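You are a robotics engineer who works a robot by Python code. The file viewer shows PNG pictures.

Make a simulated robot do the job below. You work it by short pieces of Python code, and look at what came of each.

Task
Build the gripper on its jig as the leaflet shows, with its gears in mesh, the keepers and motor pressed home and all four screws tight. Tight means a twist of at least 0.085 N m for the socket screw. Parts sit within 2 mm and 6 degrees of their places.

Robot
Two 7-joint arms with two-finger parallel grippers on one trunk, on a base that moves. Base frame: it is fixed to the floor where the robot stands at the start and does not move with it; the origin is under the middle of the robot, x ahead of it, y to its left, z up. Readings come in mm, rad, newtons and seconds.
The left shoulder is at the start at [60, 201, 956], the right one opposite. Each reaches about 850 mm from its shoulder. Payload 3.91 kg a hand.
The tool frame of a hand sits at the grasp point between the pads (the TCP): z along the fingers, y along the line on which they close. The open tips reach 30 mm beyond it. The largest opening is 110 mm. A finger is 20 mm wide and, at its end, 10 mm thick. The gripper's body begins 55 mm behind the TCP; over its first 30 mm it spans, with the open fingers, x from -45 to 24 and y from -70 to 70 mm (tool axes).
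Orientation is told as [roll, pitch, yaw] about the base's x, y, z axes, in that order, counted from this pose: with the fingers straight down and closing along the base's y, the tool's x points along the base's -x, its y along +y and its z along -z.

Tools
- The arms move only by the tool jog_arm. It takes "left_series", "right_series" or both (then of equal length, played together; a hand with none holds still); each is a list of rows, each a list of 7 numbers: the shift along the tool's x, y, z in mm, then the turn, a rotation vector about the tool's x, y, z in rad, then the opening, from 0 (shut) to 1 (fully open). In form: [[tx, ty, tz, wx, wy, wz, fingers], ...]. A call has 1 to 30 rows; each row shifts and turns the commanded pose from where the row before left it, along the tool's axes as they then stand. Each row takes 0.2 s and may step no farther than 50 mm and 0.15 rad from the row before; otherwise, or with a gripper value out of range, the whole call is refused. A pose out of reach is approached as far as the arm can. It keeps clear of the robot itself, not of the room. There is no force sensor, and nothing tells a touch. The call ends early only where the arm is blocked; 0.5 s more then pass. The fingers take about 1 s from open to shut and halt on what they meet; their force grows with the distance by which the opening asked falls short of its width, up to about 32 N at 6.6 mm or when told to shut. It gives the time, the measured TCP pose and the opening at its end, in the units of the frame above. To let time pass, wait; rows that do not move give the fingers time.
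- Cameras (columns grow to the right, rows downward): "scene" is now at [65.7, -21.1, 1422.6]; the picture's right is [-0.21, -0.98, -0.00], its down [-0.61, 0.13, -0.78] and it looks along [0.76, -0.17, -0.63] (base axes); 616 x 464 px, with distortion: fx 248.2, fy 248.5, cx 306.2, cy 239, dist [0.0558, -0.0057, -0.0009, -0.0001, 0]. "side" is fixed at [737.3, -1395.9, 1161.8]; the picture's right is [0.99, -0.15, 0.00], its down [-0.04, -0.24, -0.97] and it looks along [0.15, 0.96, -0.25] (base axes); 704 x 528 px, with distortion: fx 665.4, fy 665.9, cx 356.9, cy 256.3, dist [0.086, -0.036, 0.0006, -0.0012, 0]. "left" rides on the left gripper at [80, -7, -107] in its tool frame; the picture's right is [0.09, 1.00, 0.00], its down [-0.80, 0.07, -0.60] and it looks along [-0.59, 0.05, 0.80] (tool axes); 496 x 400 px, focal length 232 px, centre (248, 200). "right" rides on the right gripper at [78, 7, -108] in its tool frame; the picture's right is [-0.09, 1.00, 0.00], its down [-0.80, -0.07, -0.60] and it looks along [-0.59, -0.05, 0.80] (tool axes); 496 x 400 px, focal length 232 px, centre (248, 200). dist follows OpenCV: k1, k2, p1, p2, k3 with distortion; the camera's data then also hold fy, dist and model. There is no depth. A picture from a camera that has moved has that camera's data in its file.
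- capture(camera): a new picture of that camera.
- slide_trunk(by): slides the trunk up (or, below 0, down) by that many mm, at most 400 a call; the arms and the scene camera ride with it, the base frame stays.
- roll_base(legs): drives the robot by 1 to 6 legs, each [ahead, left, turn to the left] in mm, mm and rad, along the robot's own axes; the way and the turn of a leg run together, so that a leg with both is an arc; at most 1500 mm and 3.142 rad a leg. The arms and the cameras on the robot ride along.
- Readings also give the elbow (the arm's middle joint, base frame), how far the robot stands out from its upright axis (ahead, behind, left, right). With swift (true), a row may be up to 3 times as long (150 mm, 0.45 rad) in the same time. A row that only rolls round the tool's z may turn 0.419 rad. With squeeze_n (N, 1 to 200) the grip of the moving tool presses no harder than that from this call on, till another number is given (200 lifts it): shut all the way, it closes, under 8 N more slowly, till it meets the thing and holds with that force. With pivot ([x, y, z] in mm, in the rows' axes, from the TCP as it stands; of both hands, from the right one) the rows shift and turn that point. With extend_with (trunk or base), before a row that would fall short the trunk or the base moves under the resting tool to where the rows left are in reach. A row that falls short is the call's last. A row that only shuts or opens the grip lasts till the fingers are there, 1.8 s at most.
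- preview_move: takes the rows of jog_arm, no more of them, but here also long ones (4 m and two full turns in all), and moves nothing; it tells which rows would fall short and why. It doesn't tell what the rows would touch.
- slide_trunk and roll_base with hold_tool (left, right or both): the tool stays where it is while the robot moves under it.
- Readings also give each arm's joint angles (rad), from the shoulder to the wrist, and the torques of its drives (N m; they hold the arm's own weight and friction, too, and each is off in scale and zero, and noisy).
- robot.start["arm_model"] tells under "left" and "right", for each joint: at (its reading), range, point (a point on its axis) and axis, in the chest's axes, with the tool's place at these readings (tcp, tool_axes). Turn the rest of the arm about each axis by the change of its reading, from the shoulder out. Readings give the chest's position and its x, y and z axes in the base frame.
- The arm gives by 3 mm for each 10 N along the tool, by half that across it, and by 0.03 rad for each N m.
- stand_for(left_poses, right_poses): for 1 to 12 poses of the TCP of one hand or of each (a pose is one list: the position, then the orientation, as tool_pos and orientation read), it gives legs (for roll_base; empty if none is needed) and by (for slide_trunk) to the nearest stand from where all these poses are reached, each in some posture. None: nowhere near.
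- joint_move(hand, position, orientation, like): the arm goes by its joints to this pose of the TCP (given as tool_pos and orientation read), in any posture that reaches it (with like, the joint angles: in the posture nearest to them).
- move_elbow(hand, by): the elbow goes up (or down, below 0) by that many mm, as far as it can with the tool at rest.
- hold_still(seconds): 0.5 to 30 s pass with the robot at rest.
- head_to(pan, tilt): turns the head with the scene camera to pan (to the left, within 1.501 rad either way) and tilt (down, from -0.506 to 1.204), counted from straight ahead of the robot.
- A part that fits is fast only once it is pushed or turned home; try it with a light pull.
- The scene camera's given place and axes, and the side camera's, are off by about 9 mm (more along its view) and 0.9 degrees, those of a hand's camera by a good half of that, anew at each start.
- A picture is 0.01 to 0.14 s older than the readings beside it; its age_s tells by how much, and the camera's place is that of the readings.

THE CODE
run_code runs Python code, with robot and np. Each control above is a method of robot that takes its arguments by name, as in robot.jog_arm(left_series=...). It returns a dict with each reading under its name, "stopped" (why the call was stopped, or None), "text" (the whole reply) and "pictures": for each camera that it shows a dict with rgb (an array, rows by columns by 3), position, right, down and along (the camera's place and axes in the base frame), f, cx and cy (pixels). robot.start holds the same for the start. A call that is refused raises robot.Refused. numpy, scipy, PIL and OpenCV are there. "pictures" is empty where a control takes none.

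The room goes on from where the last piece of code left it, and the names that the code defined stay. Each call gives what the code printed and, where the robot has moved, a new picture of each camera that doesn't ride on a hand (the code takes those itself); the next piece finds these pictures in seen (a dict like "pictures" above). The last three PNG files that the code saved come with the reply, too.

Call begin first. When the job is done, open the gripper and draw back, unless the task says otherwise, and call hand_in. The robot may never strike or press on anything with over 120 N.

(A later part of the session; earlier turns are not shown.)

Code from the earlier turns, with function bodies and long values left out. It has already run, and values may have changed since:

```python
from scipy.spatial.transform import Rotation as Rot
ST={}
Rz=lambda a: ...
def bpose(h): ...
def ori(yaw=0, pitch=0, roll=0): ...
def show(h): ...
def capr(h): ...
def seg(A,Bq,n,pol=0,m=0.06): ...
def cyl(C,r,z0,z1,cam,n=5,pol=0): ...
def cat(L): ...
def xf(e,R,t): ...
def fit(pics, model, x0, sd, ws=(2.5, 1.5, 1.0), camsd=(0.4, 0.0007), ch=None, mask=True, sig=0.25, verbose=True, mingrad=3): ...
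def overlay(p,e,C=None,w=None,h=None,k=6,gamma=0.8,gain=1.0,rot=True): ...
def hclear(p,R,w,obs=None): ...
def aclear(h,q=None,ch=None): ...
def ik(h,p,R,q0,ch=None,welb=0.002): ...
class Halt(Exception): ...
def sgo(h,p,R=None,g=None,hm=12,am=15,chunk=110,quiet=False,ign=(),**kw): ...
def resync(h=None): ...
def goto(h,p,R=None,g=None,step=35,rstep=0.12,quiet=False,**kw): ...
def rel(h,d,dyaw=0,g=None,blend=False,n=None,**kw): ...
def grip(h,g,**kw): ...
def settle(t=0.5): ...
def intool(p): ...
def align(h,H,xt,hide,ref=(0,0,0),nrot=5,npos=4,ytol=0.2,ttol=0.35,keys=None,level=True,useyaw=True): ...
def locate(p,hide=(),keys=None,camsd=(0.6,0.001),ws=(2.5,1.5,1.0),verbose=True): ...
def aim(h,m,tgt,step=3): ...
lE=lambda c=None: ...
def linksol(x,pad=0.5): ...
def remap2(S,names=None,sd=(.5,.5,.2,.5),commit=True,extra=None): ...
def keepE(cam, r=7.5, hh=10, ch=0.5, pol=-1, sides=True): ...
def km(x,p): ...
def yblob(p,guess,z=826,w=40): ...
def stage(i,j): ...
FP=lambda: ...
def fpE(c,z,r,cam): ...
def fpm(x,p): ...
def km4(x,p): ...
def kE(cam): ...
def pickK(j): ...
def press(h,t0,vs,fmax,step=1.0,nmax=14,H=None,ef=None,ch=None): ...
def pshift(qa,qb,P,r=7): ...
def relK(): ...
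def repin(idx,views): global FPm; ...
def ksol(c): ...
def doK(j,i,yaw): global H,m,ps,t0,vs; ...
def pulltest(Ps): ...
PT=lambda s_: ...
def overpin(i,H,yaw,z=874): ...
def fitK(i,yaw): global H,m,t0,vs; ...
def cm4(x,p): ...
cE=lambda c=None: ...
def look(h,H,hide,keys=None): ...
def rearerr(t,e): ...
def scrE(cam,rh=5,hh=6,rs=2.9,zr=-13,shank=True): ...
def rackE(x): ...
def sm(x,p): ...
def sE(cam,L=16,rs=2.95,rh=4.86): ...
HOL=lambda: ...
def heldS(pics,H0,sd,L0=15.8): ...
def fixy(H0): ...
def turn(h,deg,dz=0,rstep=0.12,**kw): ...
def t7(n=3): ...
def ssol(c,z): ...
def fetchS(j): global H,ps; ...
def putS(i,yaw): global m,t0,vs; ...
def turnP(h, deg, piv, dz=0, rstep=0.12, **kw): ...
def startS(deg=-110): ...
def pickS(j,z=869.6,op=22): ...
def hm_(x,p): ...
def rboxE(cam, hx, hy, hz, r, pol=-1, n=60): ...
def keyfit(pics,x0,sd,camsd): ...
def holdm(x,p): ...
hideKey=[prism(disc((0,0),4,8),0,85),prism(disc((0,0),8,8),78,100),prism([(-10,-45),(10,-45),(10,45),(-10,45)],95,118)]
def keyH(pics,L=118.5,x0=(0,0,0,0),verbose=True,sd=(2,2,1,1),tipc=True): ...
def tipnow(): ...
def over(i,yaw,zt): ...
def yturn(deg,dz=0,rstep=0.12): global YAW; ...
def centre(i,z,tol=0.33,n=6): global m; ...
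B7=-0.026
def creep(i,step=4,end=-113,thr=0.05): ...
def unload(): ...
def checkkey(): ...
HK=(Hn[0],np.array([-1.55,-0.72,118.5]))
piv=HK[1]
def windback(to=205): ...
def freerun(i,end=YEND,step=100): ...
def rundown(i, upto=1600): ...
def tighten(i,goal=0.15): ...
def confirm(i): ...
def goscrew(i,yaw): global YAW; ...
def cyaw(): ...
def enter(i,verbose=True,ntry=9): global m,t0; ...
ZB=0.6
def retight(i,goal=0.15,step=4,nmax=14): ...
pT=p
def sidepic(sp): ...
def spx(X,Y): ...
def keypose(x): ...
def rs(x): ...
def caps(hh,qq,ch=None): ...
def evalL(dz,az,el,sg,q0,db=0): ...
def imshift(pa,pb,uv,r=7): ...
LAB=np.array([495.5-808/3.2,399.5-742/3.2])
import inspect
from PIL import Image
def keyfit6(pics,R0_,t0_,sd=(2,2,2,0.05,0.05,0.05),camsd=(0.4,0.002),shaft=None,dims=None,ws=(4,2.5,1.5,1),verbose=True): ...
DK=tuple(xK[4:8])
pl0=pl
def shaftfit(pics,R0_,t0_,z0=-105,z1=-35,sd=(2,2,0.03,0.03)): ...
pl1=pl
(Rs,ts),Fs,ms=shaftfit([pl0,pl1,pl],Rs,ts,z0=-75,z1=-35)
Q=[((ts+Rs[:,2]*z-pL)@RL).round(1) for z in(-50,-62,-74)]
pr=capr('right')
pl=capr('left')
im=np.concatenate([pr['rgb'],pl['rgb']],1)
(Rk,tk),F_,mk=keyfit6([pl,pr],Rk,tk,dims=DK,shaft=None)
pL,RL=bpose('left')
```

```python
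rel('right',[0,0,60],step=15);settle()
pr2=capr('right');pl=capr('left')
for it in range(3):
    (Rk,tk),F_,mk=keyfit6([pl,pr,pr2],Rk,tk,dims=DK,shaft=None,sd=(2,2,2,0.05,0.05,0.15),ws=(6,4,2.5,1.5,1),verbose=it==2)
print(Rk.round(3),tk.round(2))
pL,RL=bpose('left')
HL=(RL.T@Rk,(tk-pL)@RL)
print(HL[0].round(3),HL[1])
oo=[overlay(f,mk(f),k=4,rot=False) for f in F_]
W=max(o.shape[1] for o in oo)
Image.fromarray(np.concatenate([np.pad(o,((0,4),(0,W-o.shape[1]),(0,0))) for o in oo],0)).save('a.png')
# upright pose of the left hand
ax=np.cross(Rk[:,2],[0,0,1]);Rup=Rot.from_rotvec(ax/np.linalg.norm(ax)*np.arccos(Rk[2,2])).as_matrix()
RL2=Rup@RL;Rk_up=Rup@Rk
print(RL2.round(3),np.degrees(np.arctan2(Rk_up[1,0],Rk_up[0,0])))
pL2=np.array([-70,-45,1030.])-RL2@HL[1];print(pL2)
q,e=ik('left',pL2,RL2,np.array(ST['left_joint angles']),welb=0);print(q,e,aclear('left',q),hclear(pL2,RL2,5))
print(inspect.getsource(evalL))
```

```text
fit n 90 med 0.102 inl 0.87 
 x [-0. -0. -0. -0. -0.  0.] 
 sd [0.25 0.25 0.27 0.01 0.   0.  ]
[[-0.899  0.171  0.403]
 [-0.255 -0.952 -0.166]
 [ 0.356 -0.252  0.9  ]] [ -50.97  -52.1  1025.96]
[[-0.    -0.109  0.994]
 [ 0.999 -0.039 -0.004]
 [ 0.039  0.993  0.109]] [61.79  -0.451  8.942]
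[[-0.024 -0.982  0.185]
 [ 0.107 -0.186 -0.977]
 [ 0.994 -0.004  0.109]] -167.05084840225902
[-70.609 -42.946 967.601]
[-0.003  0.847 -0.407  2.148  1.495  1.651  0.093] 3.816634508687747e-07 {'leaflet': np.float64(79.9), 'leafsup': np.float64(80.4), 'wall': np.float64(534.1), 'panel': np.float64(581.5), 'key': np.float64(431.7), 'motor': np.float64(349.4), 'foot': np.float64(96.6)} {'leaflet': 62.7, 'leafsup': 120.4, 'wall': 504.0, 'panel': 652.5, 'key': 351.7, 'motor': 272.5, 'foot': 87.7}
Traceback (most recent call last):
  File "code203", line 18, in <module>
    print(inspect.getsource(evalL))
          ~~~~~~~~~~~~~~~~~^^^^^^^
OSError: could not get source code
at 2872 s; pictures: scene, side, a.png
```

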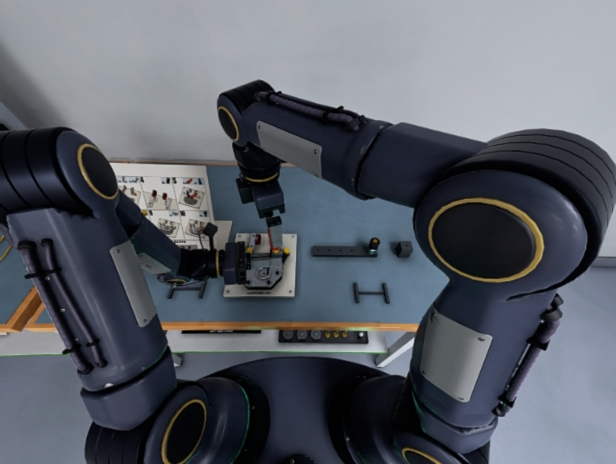

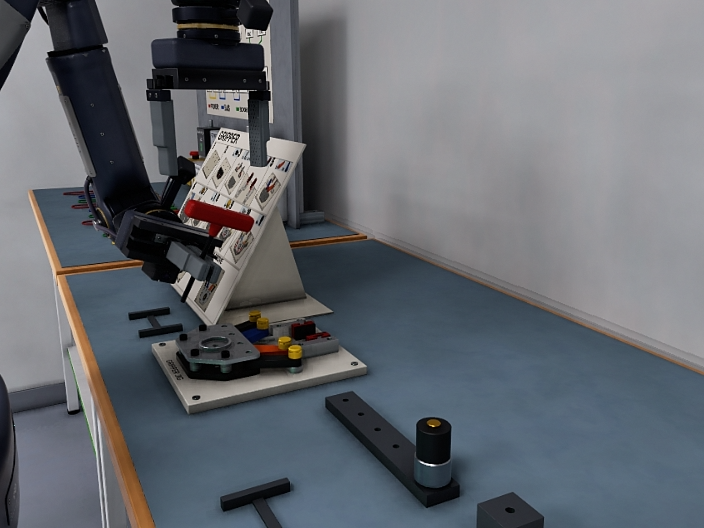

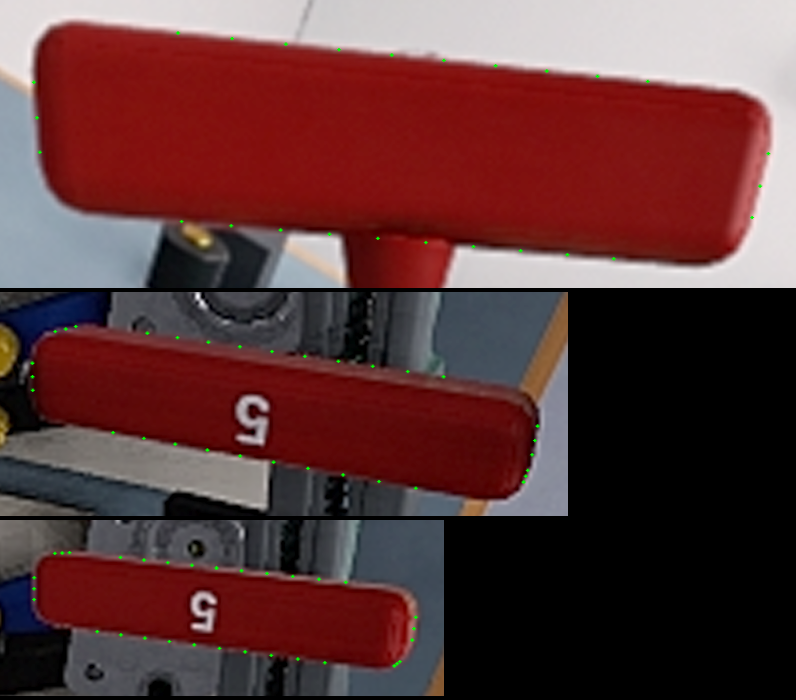

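```python
Rm=Rk@Rot.from_rotvec([0.045,0,0]).as_matrix()
print((RL.T@Rm).round(3))
ax=np.cross(Rm[:,2],[0,0,1]);Rup=Rot.from_rotvec(ax/np.linalg.norm(ax)*np.arccos(Rm[2,2])).as_matrix()
HL=(RL.T@Rm,HL[1])
RL2=Rup@RL;pL2=np.array([-62,-48,1028.])-RL2@HL[1]
rel('right',[0,0,10]);resync('left')
sgo('left',pL2,RL2,step=8,rstep=0.04);settle()
PV=[]
for P_,y_ in [((-55,-115,1095),100),((-110,-105,1095),70),((-5,-95,1095),125)]:
    sgo('right',P_,ori(y_),step=25);settle();PV.append(capr('right'))
pl=capr('left');print(ST['left_width'])
im=np.concatenate([p['rgb'] for p in PV],1)
Image.fromarray(im).resize((1984,533),Image.BICUBIC).save('a.png')
```

```text
[[-0.    -0.065  0.998]
 [ 0.999 -0.039 -0.002]
 [ 0.039  0.997  0.065]]
left p [-63.34 -43.22 965.6 ] yaw,pitch,roll [-79.97 -86.46 178.88] w 3.9 q [-0.03, 0.826, -0.431, 2.142, 1.504, 1.616, 0.131]
 arm {'leaflet': 78.6, 'leafsup': 75.1} hand {'leaflet': 58.9} elbow [-146.  155. 1264.] chest z 1045.5
right p [ -55.64 -113.94 1095.5 ] yaw,pitch,roll [99.94  0.23 -0.06] w 106.5 q [-0.909, 0.482, -0.3, 1.539, -0.145, 1.347, -1.063]
 arm {} hand {} elbow [-295. -309. 1371.] chest z 1045.4
right p [-109.57 -105.87 1096.  ] yaw,pitch,roll [70.03 -0.    0.  ] w 106.5 q [-1.084, 0.401, -0.37, 1.677, -0.122, 1.321, -0.445]
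 arm {} hand {} elbow [-328. -318. 1379.] chest z 1044.9
right p [  -3.58  -94.59 1096.1 ] yaw,pitch,roll [125.27   0.06  -0.34] w 106.5 q [-0.778, 0.618, -0.192, 1.33, -0.176, 1.403, -1.522]
 arm {} hand {} elbow [-249. -285. 1352.] chest z 1045.3
3.9
at 2883 s; pictures: scene, side, a.png
```

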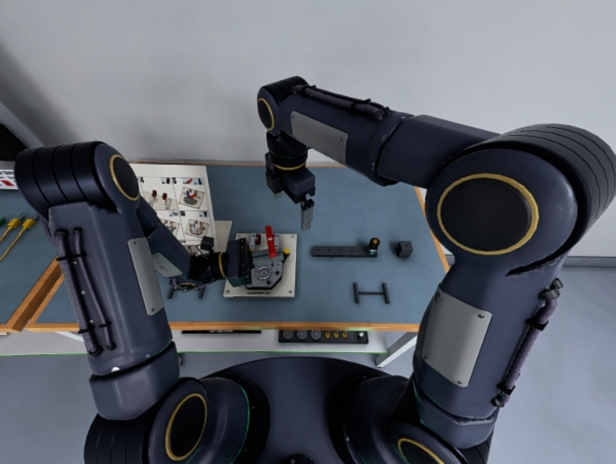

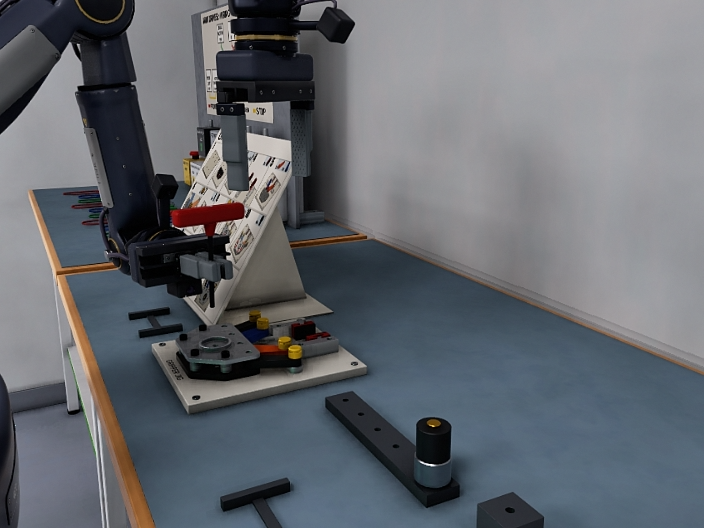

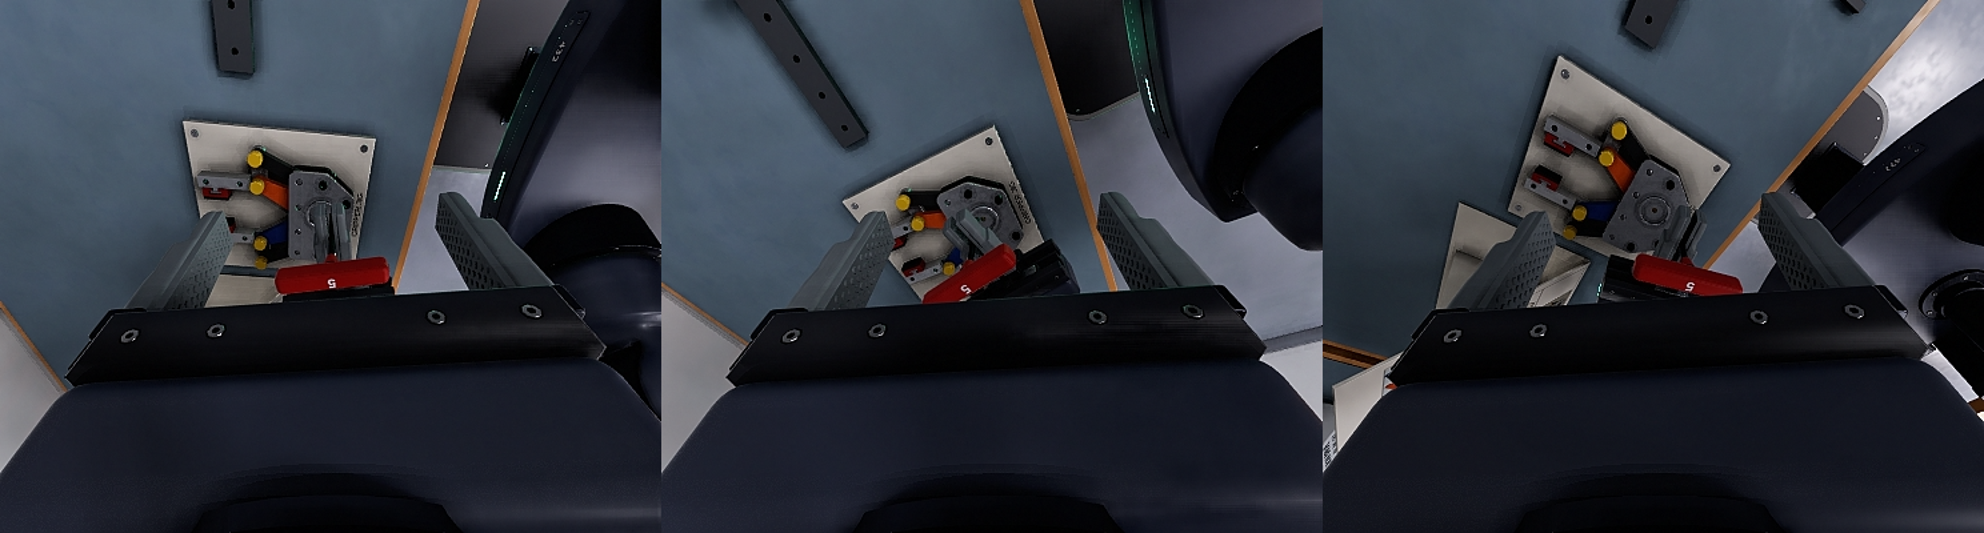

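```python
pL,RL=bpose('left')
Rk,tk=RL@HL[0],pL+RL@HL[1]
sgo('right',[tk[0],tk[1],1090],ori(103),step=25);settle();PV.append(capr('right'))
for it in range(2):
    (Rk,tk),F_,mk=keyfit6([pl]+PV,Rk,tk,dims=DK,shaft=None,sd=(2,2,2,0.03,0.03,0.05),ws=(4,2.5,1.5,1),verbose=it==1)
print(Rk.round(3),tk.round(2))
yk=np.degrees(np.arctan2(Rk[1,0],Rk[0,0]));print(yk)
oo=[overlay(f,mk(f),k=4,rot=False) for f in F_]
W=max(o.shape[1] for o in oo)
Image.fromarray(np.concatenate([np.pad(o,((0,4),(0,W-o.shape[1]),(0,0))) for o in oo],0)).save('a.png')
print(ori(103).round(3))
```

```text
right p [ -61.77  -47.33 1090.3 ] yaw,pitch,roll [102.75  -0.06   0.23] w 106.5 q [-0.958, 0.614, -0.239, 1.417, -0.122, 1.367, -1.002]
 arm {} hand {} elbow [-276. -265. 1364.] chest z 1045.3
fit n 121 med 0.106 inl 0.93 
 x [ 0.01 -0.06 -0.03 -0.02  0.   -0.  ] 
 sd [0.2  0.22 0.24 0.01 0.   0.  ]
[[-0.974  0.225  0.012]
 [-0.226 -0.974 -0.037]
 [ 0.003 -0.039  0.999]] [ -61.36  -48.23 1028.47]
-166.9665913616661
[[ 0.225 -0.974  0.   ]
 [-0.974 -0.225  0.   ]
 [ 0.     0.    -1.   ]]
at 2885 s; pictures: scene, side, a.png
```

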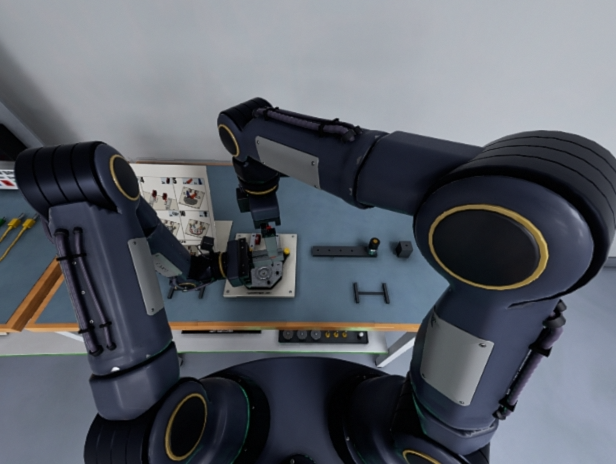

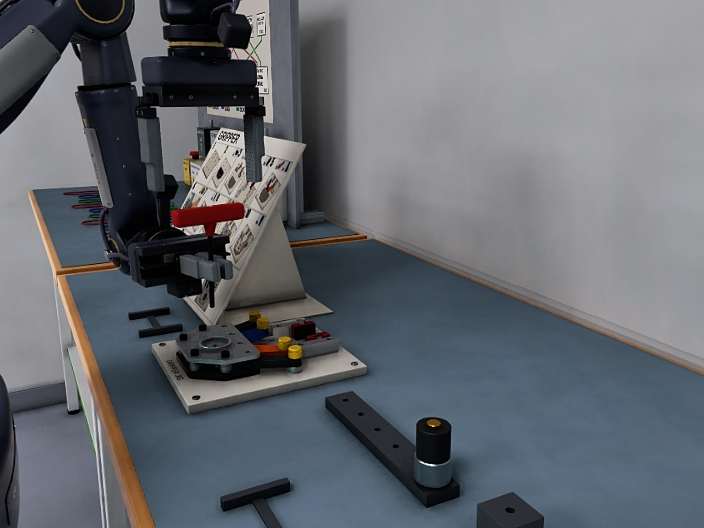

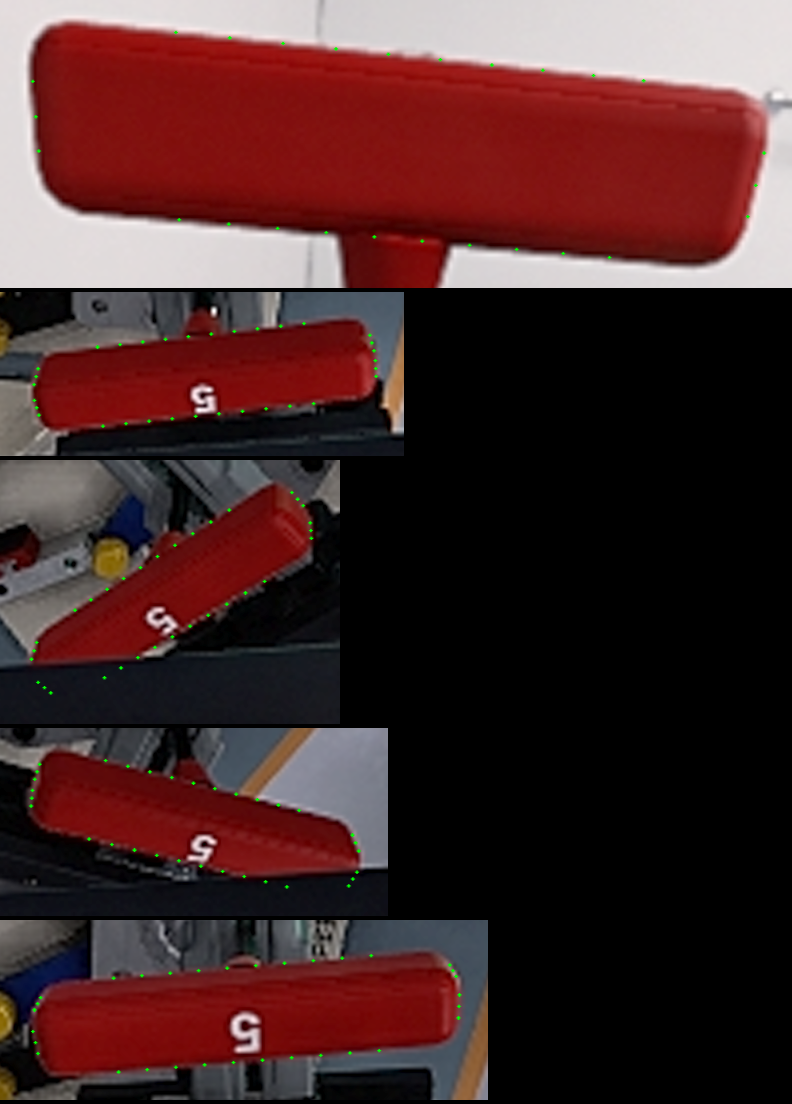

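```python
h='right'
grip('right',104/110)
Pg=np.array([tk[0],tk[1],tk[2]+8.4])
goto('right',Pg+[0,0,25],ori(103.03),step=12);settle()
goto('right',Pg,ori(103.03),step=8);settle()
for k in range(3):
    d=Pg-bpose('right')[0]
    if np.linalg.norm(d[:2])<0.4: break
    rel('right',d*0.8);settle()
show('right')
pr=capr('right');pl=capr('left')
(Rk_,tk_),F_,mk=keyfit6([pr],Rk,tk,dims=DK,shaft=None,sd=(2,2,0.3,0.003,0.003,0.03),camsd=None)
pR,RR=bpose('right');print((tk_-pR)@RR,(RR.T@Rk_).round(3))
im=np.concatenate([pr['rgb'],pl['rgb']],1)
Image.fromarray(im).resize((1984,800),Image.BICUBIC).save('a.png')
```

```text
right p [ -61.2   -47.21 1061.1 ] yaw,pitch,roll [102.98   0.17  -0.23] w 103.4 q [-0.963, 0.632, -0.262, 1.487, -0.108, 1.272, -1.014]
right p [ -61.8   -49.01 1035.9 ] yaw,pitch,roll [102.98   0.17  -0.11] w 103.4 q [-0.949, 0.653, -0.258, 1.538, -0.11, 1.199, -1.014]
right p [ -60.44  -46.2  1037.  ] yaw,pitch,roll [102.98   0.17  -0.23] w 103.4 q [-0.948, 0.658, -0.258, 1.532, -0.11, 1.199, -1.014]
fit n 27 med 0.18 inl 0.85 
 x [-0.42  1.35  0.17  0.    0.   -0.  ] 
 sd [0.1  0.17 0.24 0.   0.   0.  ]
[0.391 1.5   8.352] [[ 0.001  0.999  0.035]
 [ 1.    -0.    -0.007]
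 [-0.007  0.035 -0.999]]
at 2892 s; pictures: scene, side, a.png
```

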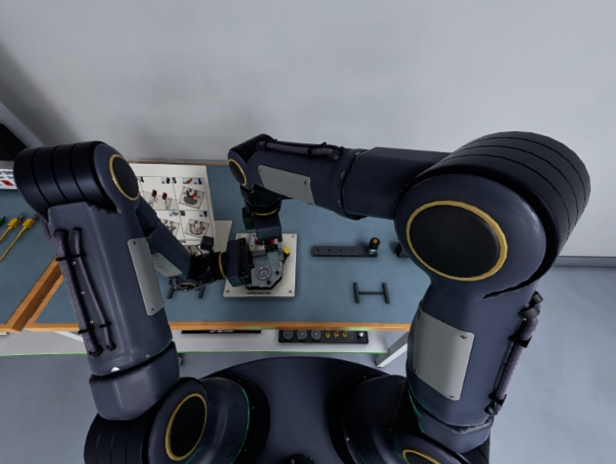

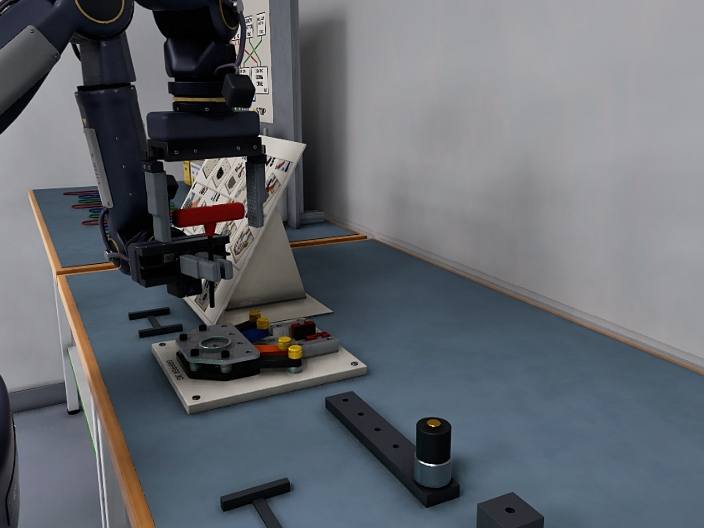

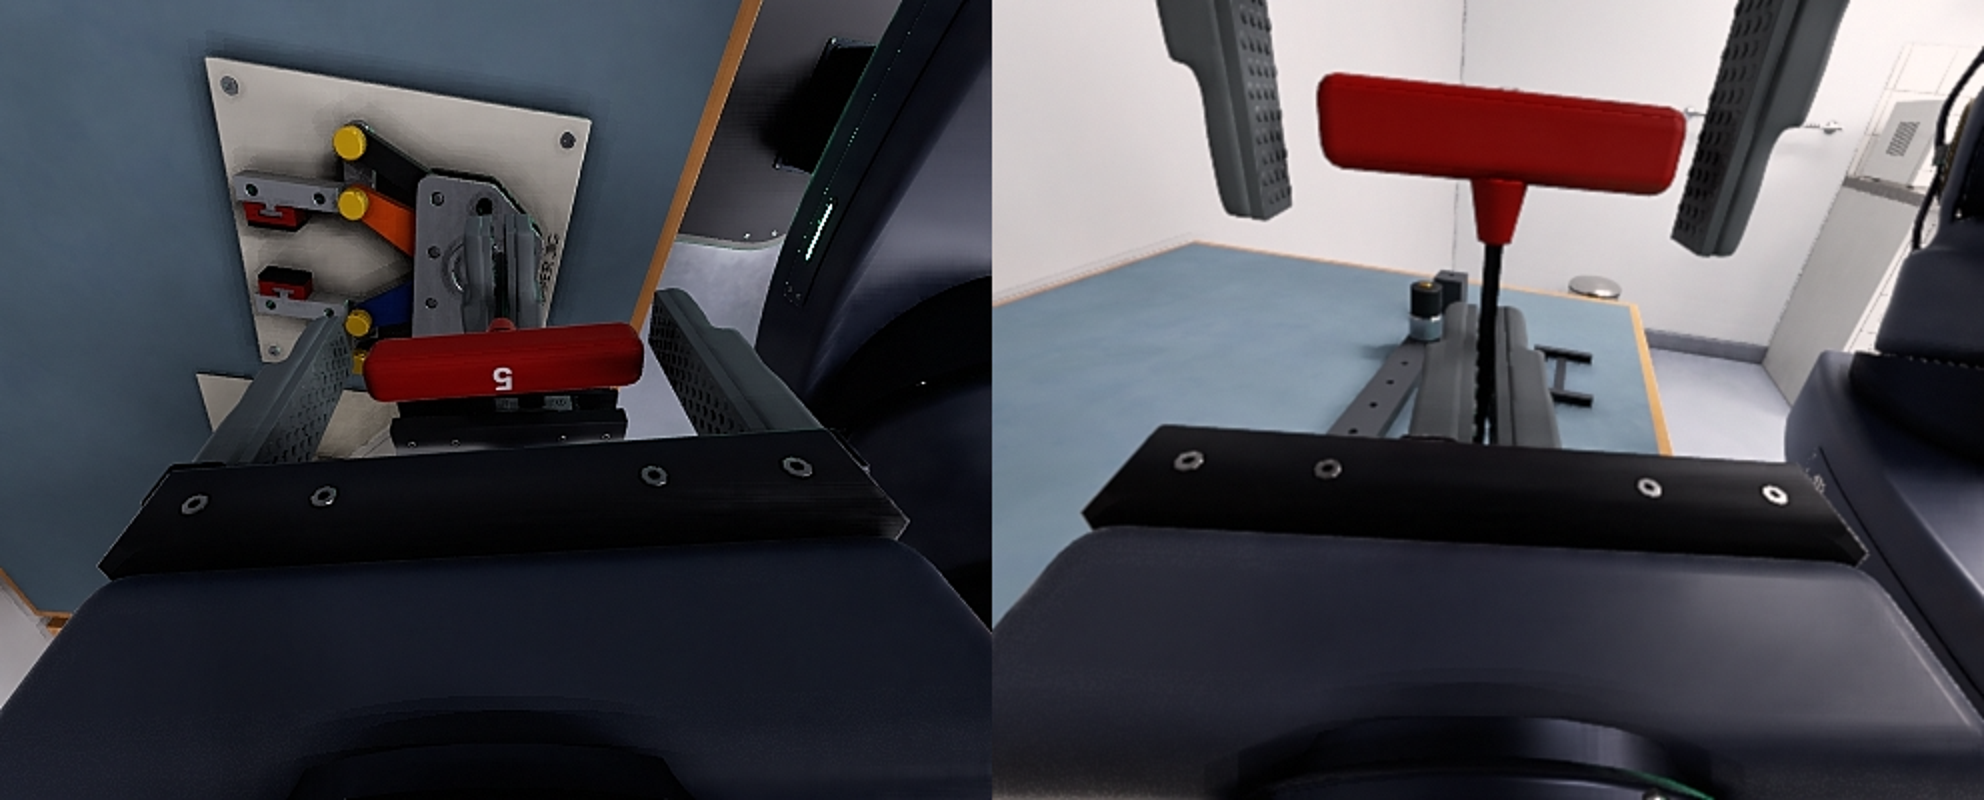

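```python
for k in range(3):
    pR,RR=bpose('right');o=(tk_-pR)@RR
    print(o.round(2))
    if abs(o[1])<0.5 and abs(o[0])<1: break
    rel('right',RR@np.array([o[0],o[1],0])*0.7);settle()
    (Rk_,tk_),F_,mk=keyfit6([capr('right')],Rk,tk,dims=DK,shaft=None,sd=(2,2,0.3,0.003,0.003,0.03),camsd=None,verbose=False)
print(grip('right',0));settle();settle()
print(ST['right_width'])
pa=capr('right')
if not 80<ST['right_width']<85: raise Halt('width')
print(grip('left',30/110));settle();settle()
pr=capr('right');pl=capr('left')
print(ST['right_width'],imshift(pa,pr,(251,189)))
im=np.concatenate([pr['rgb'],pl['rgb']],1)
Image.fromarray(im).resize((1984,800),Image.BICUBIC).save('a.png')
```

```text
[0.39 1.5  8.35]
[-0.87  0.17  8.96]
83.3
83.3
29.8
83.3 [-0. -0.]
at 2898 s; pictures: scene, side, a.png
```

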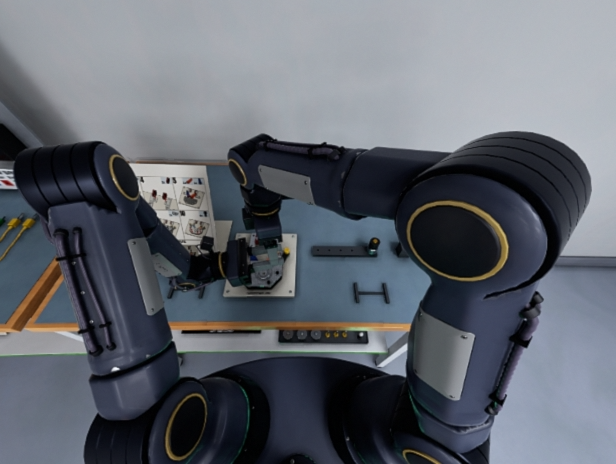

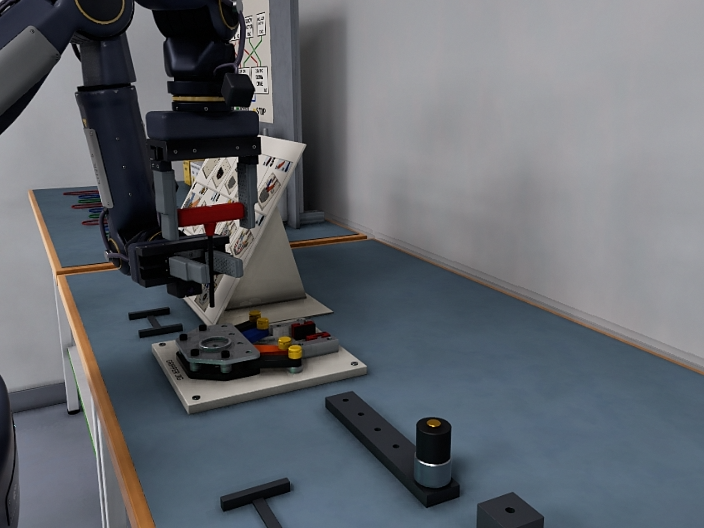

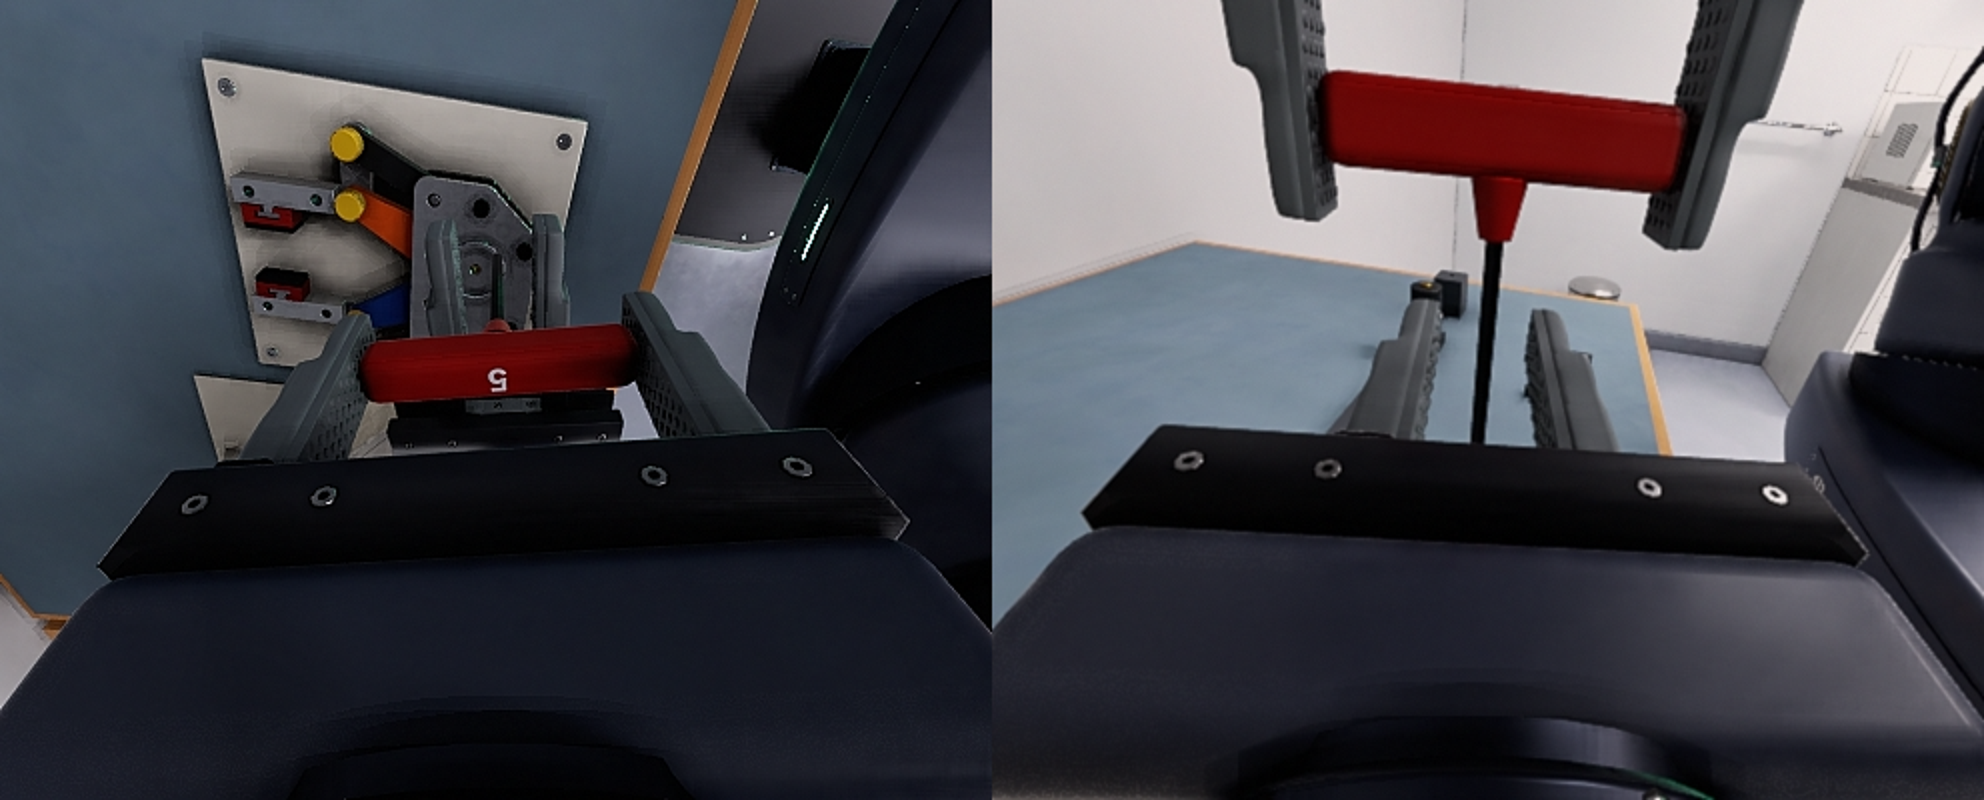

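```python
pL,RL=bpose('left')
rel('left',RL@np.array([0,0,-65]),step=12);settle()
pl1=capr('left');P1=bpose('right')
HK_old=HK
print(HK_old[0].round(4),HK_old[1],piv,ZB,B7)
resync('right')
sgo('right',(-61,-47,1037),ori(20));settle()
pl2=capr('left');P2=bpose('right')
sgo('right',(-61,-47,1037),ori(103));settle()
sgo('right',(-60,-83,1000),ori(90));settle()
pr=capr('right');pl3=capr('left');P3=bpose('right')
Hn,xn,o=keyH([pr],L=119.0)
print(Hn[0].round(4),Hn[1])
Image.fromarray(o).save('b.png')
im=np.concatenate([pl1['rgb'],pl2['rgb'],pl3['rgb'],pr['rgb']],1)
Image.fromarray(im).save('a.png')
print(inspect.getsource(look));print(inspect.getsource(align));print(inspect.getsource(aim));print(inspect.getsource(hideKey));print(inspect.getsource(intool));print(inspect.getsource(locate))
```

```text
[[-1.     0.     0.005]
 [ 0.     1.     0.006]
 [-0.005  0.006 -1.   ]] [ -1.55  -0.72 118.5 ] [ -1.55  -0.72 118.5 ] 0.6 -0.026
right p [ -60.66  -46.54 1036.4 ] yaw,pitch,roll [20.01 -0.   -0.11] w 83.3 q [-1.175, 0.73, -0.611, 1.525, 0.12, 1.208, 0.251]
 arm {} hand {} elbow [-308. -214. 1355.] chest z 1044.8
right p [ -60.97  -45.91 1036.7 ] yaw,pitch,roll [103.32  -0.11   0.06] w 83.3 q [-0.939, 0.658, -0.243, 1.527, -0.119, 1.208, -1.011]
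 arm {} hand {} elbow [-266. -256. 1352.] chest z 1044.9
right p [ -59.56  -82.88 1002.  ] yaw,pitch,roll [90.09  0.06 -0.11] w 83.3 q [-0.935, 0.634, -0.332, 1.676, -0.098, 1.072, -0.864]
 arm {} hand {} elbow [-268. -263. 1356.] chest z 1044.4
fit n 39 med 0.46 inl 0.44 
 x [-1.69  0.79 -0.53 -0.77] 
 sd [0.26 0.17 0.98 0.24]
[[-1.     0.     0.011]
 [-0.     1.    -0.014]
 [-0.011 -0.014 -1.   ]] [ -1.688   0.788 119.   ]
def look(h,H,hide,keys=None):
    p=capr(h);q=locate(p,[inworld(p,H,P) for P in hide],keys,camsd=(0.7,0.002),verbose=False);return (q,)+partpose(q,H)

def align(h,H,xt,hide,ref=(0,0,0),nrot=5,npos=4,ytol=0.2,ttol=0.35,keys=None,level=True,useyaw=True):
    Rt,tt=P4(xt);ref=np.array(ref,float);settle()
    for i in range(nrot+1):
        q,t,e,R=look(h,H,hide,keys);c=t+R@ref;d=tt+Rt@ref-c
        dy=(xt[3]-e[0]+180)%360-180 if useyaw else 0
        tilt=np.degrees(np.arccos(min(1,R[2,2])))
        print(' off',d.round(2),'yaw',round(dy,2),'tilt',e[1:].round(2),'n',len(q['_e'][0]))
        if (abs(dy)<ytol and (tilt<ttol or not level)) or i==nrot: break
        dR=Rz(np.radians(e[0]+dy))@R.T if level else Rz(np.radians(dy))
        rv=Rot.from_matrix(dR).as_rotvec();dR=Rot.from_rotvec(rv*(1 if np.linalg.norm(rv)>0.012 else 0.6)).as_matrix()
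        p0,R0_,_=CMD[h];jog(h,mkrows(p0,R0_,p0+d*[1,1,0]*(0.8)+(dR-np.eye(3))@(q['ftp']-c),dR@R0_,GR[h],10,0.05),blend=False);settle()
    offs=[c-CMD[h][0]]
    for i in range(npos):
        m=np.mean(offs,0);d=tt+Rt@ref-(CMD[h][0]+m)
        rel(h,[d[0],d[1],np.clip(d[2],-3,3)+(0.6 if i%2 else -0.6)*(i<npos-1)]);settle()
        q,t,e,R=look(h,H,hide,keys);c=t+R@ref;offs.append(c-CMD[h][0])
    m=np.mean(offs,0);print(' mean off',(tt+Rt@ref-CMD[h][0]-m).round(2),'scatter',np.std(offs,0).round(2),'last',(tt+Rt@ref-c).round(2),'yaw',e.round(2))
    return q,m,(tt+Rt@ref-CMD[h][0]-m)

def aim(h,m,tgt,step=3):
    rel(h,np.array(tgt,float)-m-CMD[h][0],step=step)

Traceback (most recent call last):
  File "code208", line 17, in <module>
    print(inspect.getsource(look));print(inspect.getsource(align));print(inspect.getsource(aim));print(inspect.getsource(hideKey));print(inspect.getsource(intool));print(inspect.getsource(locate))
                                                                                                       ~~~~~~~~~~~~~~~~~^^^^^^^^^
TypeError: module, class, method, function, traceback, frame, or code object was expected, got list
at 2909 s; pictures: scene, side, b.png, a.png
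```

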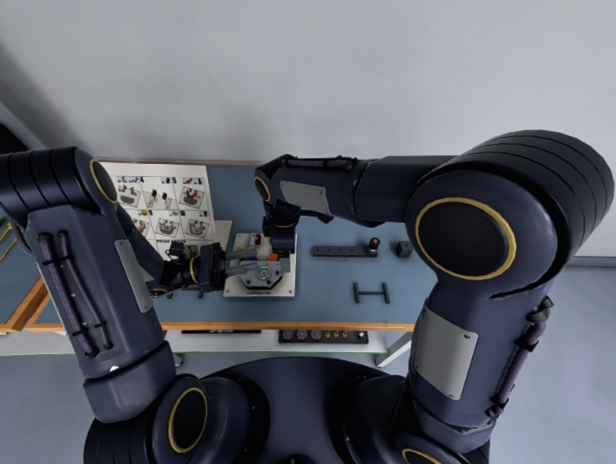

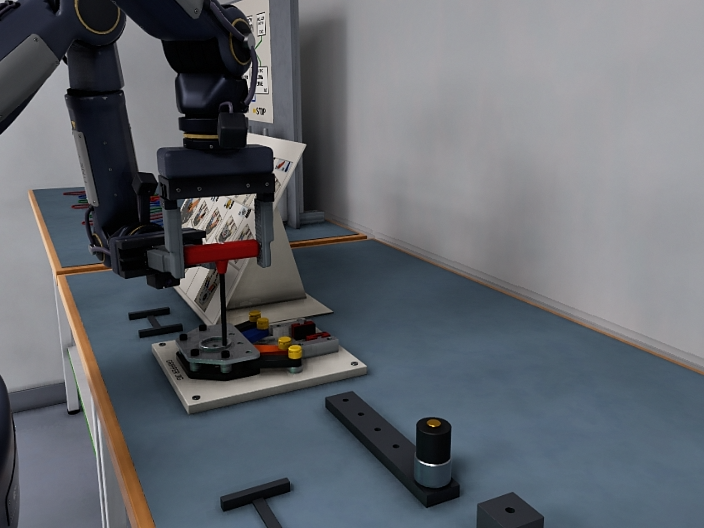

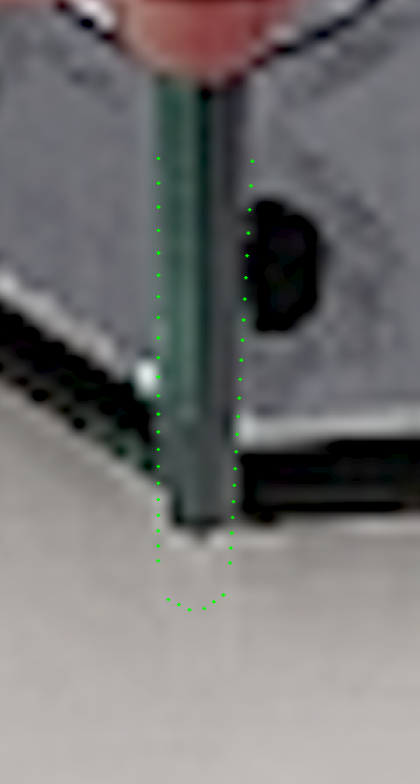

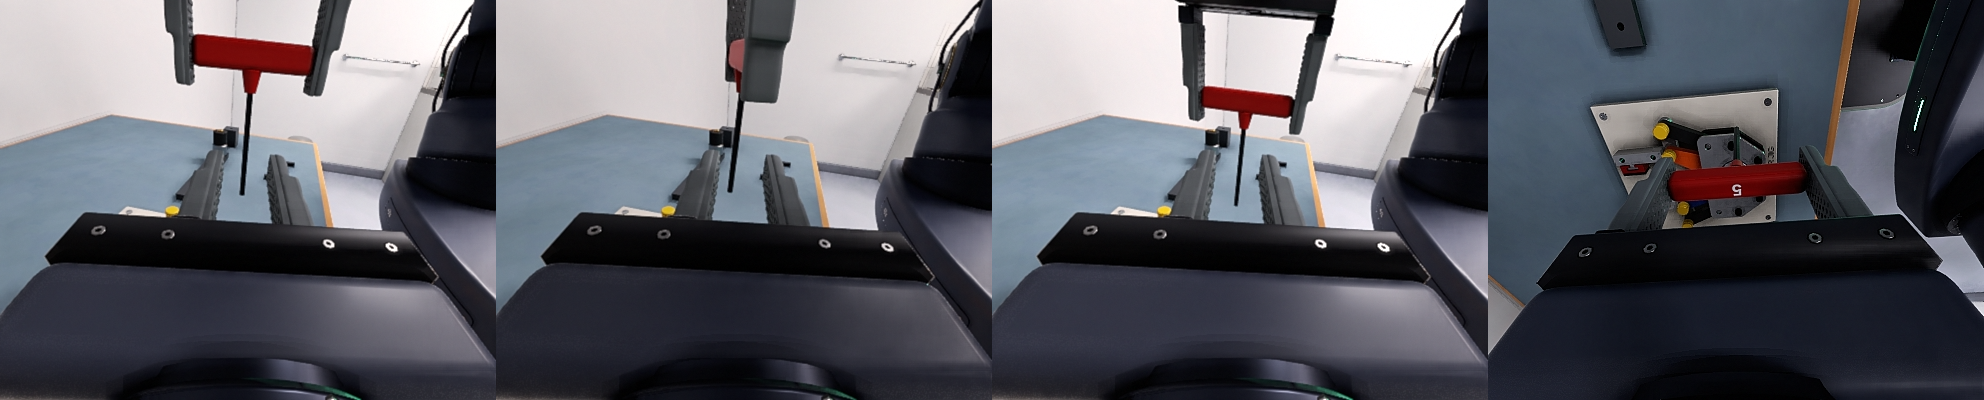

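```python
def inframe(p,PR):
    p0,R0_=PR;q=dict(p);q['position']=(p['position']-p0)@R0_
    for k in('right','down','along'): q[k]=p[k]@R0_
    return q
def keyL(pics,poses,x0=(-1,0,-8,0,119,0,0,0),verbose=True):
    # handle centre xy, tip xyz (right tool axes), offset of the left camera
    def PP(x):
        tp=np.array(x[2:5]);hc=np.array([x[0],x[1],x[4]-110.0]);z=(hc-tp)/np.linalg.norm(hc-tp);y=np.cross(z,[-1.,0,0]);y/=np.linalg.norm(y)
        return np.c_[np.cross(y,z),y,z],tp
    PO={p['id']:P for p,P in zip(pics,poses)}
    def m_(x,p):
        R,t=PP(x);p0,R0_=PO[p['id']];R=R0_@R;t=p0+R0_@t+x[5:8];cam=(p['position']-t)@R
        a0=np.arctan2(cam[1],cam[0])+np.pi;a=a0+np.linspace(-0.6,0.6,5)
        e=cyl([0,0],2.65,4,78,cam,22,0)
        # tip edge seen from above is the near rim
        u=np.array([np.cos(a0+np.pi),np.sin(a0+np.pi),0]);v=np.array([-u[1],u[0],0])
        return xf(cat([e,seg(2.4*u-1.2*v,2.4*u+1.2*v,3,0,0)]),R,t)
    x,F_,D=fit(pics,m_,np.array(x0,float),(1,1,3,2,0.3,1.5,1.5,1.5),camsd=(0.25,0.0005),ws=(4,2.5,1.5,1),mask=False,verbose=verbose)
    return PP(x),x,[overlay(f,m_(x,f),k=5,rot=False) for f in F_]
H_,x_,oo=keyL([pl1,pl2,pl3],[P1,P2,P3])
Hh=max(o.shape[0] for o in oo)
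Image.fromarray(np.concatenate([np.pad(o,((0,Hh-o.shape[0]),(0,4),(0,0))) for o in oo],1)).save('a.png')
Hn,xn,o=keyH([pr],L=119.0,x0=(-8.5,0.3,-1,0));Image.fromarray(o).save('b.png')
print(H_[0].round(3),Hn[0].round(3))
```

```text
fit n 141 med 0.301 inl 0.67 
 x [ -1.67  -0.27  -7.39   0.04 119.09  -0.16  -5.58  -2.41] 
 sd [0.37 0.4  0.36 0.38 0.3  0.41 1.09 0.72]
fit n 41 med 0.23 inl 0.8 
 x [-6.8  -0.02 -1.61 -0.39] 
 sd [0.13 0.1  0.95 0.17]
[[-0.999  0.     0.052]
 [-0.     1.    -0.003]
 [-0.052 -0.003 -0.999]] [[-0.999  0.     0.047]
 [-0.     1.    -0.003]
 [-0.047 -0.003 -0.999]]
at 2909 s; pictures: a.png, b.png
```

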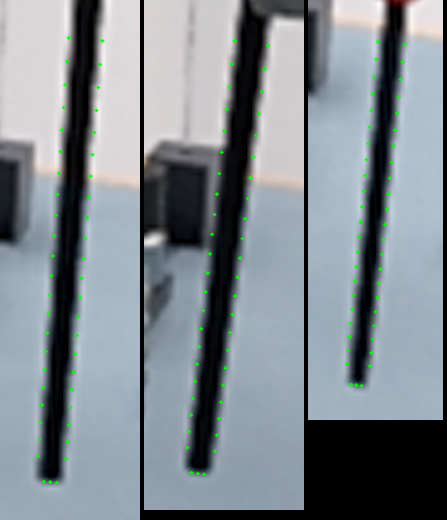

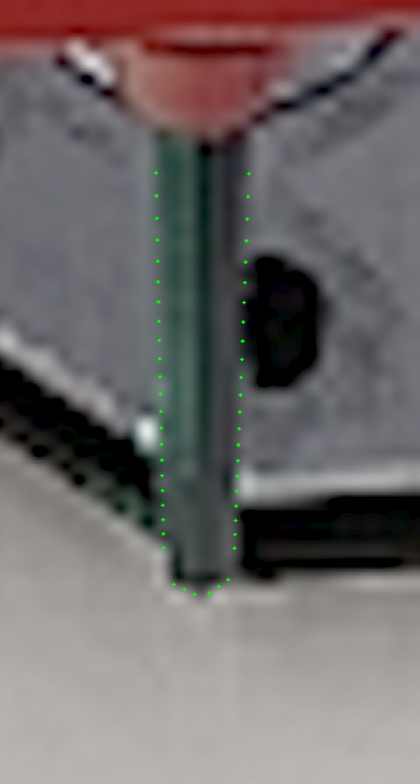

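```python
sgo('right',P1[0],ori(103));settle()
pR,RR=bpose('right');ax=RR@H_[0][:,2];tip=pR+RR@H_[1];hc=tip+110*ax
pL,RL=bpose('left')
s_=(hc-62*ax-pL)@RL;print('shaft in left tool',s_.round(2),'earlier P1:',((P1[0]+P1[1]@(H_[1]+48*H_[0][:,2])-pL)@RL).round(2))
rel('left',RL@np.array([0,s_[1]*0.8,65]),step=12);settle()
pl=capr('left');pL,RL=bpose('left');print(((hc-62*ax-pL)@RL).round(2))
Image.fromarray(pl['rgb']).resize((992,800),Image.BICUBIC).save('a.png')
pa=capr('right')
print(grip('left',10/110));print(grip('left',0));settle();settle()
print(ST['left_width'],imshift(pa,capr('right'),(249,189)))
if not 3<ST['left_width']<5.5: raise Halt('left')
print(grip('right',96/110));settle()
pr=capr('right');print(imshift(pa,pr,(249,189)))
pR,RR=bpose('right')
Rk=RR@H_[0]@Rz(np.pi/2);tk=pR+RR@(H_[1]+110*H_[0][:,2])
(Rk_,tk_),F_,mk=keyfit6([pr],Rk,tk,dims=DK,shaft=None,sd=(2,2,0.3,0.003,0.003,0.05),camsd=None)
print((tk_-pR)@RR,(RR.T@Rk_).round(3))
Image.fromarray(overlay(F_[0],mk(F_[0]),k=5,rot=False)).save('b.png')
```

```text
right p [ -60.38  -49.49 1037.4 ] yaw,pitch,roll [103.04  -0.06   0.23] w 83.3 q [-0.941, 0.654, -0.251, 1.531, -0.117, 1.211, -1.011]
 arm {} hand {} elbow [-271. -256. 1351.] chest z 1044.2
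shaft in left tool [ 1.79 -0.63 67.4 ] earlier P1: [ 1.4  -0.24 65.77]
[ 1.19 -1.19  2.47]
10.2
4.2
4.2 [0. 0.]
96.4
[ 0.33 -1.86]
fit n 21 med 0.152 inl 0.86 
 x [ 0.9  -2.55  0.38  0.   -0.   -0.  ] 
 sd [0.21 0.15 0.26 0.   0.   0.  ]
[ 0.999 -0.596  8.845] [[-0.002  0.999  0.051]
 [ 1.     0.002 -0.003]
 [-0.003  0.05  -0.999]]
at 2917 s; pictures: scene, side, a.png, b.png
```

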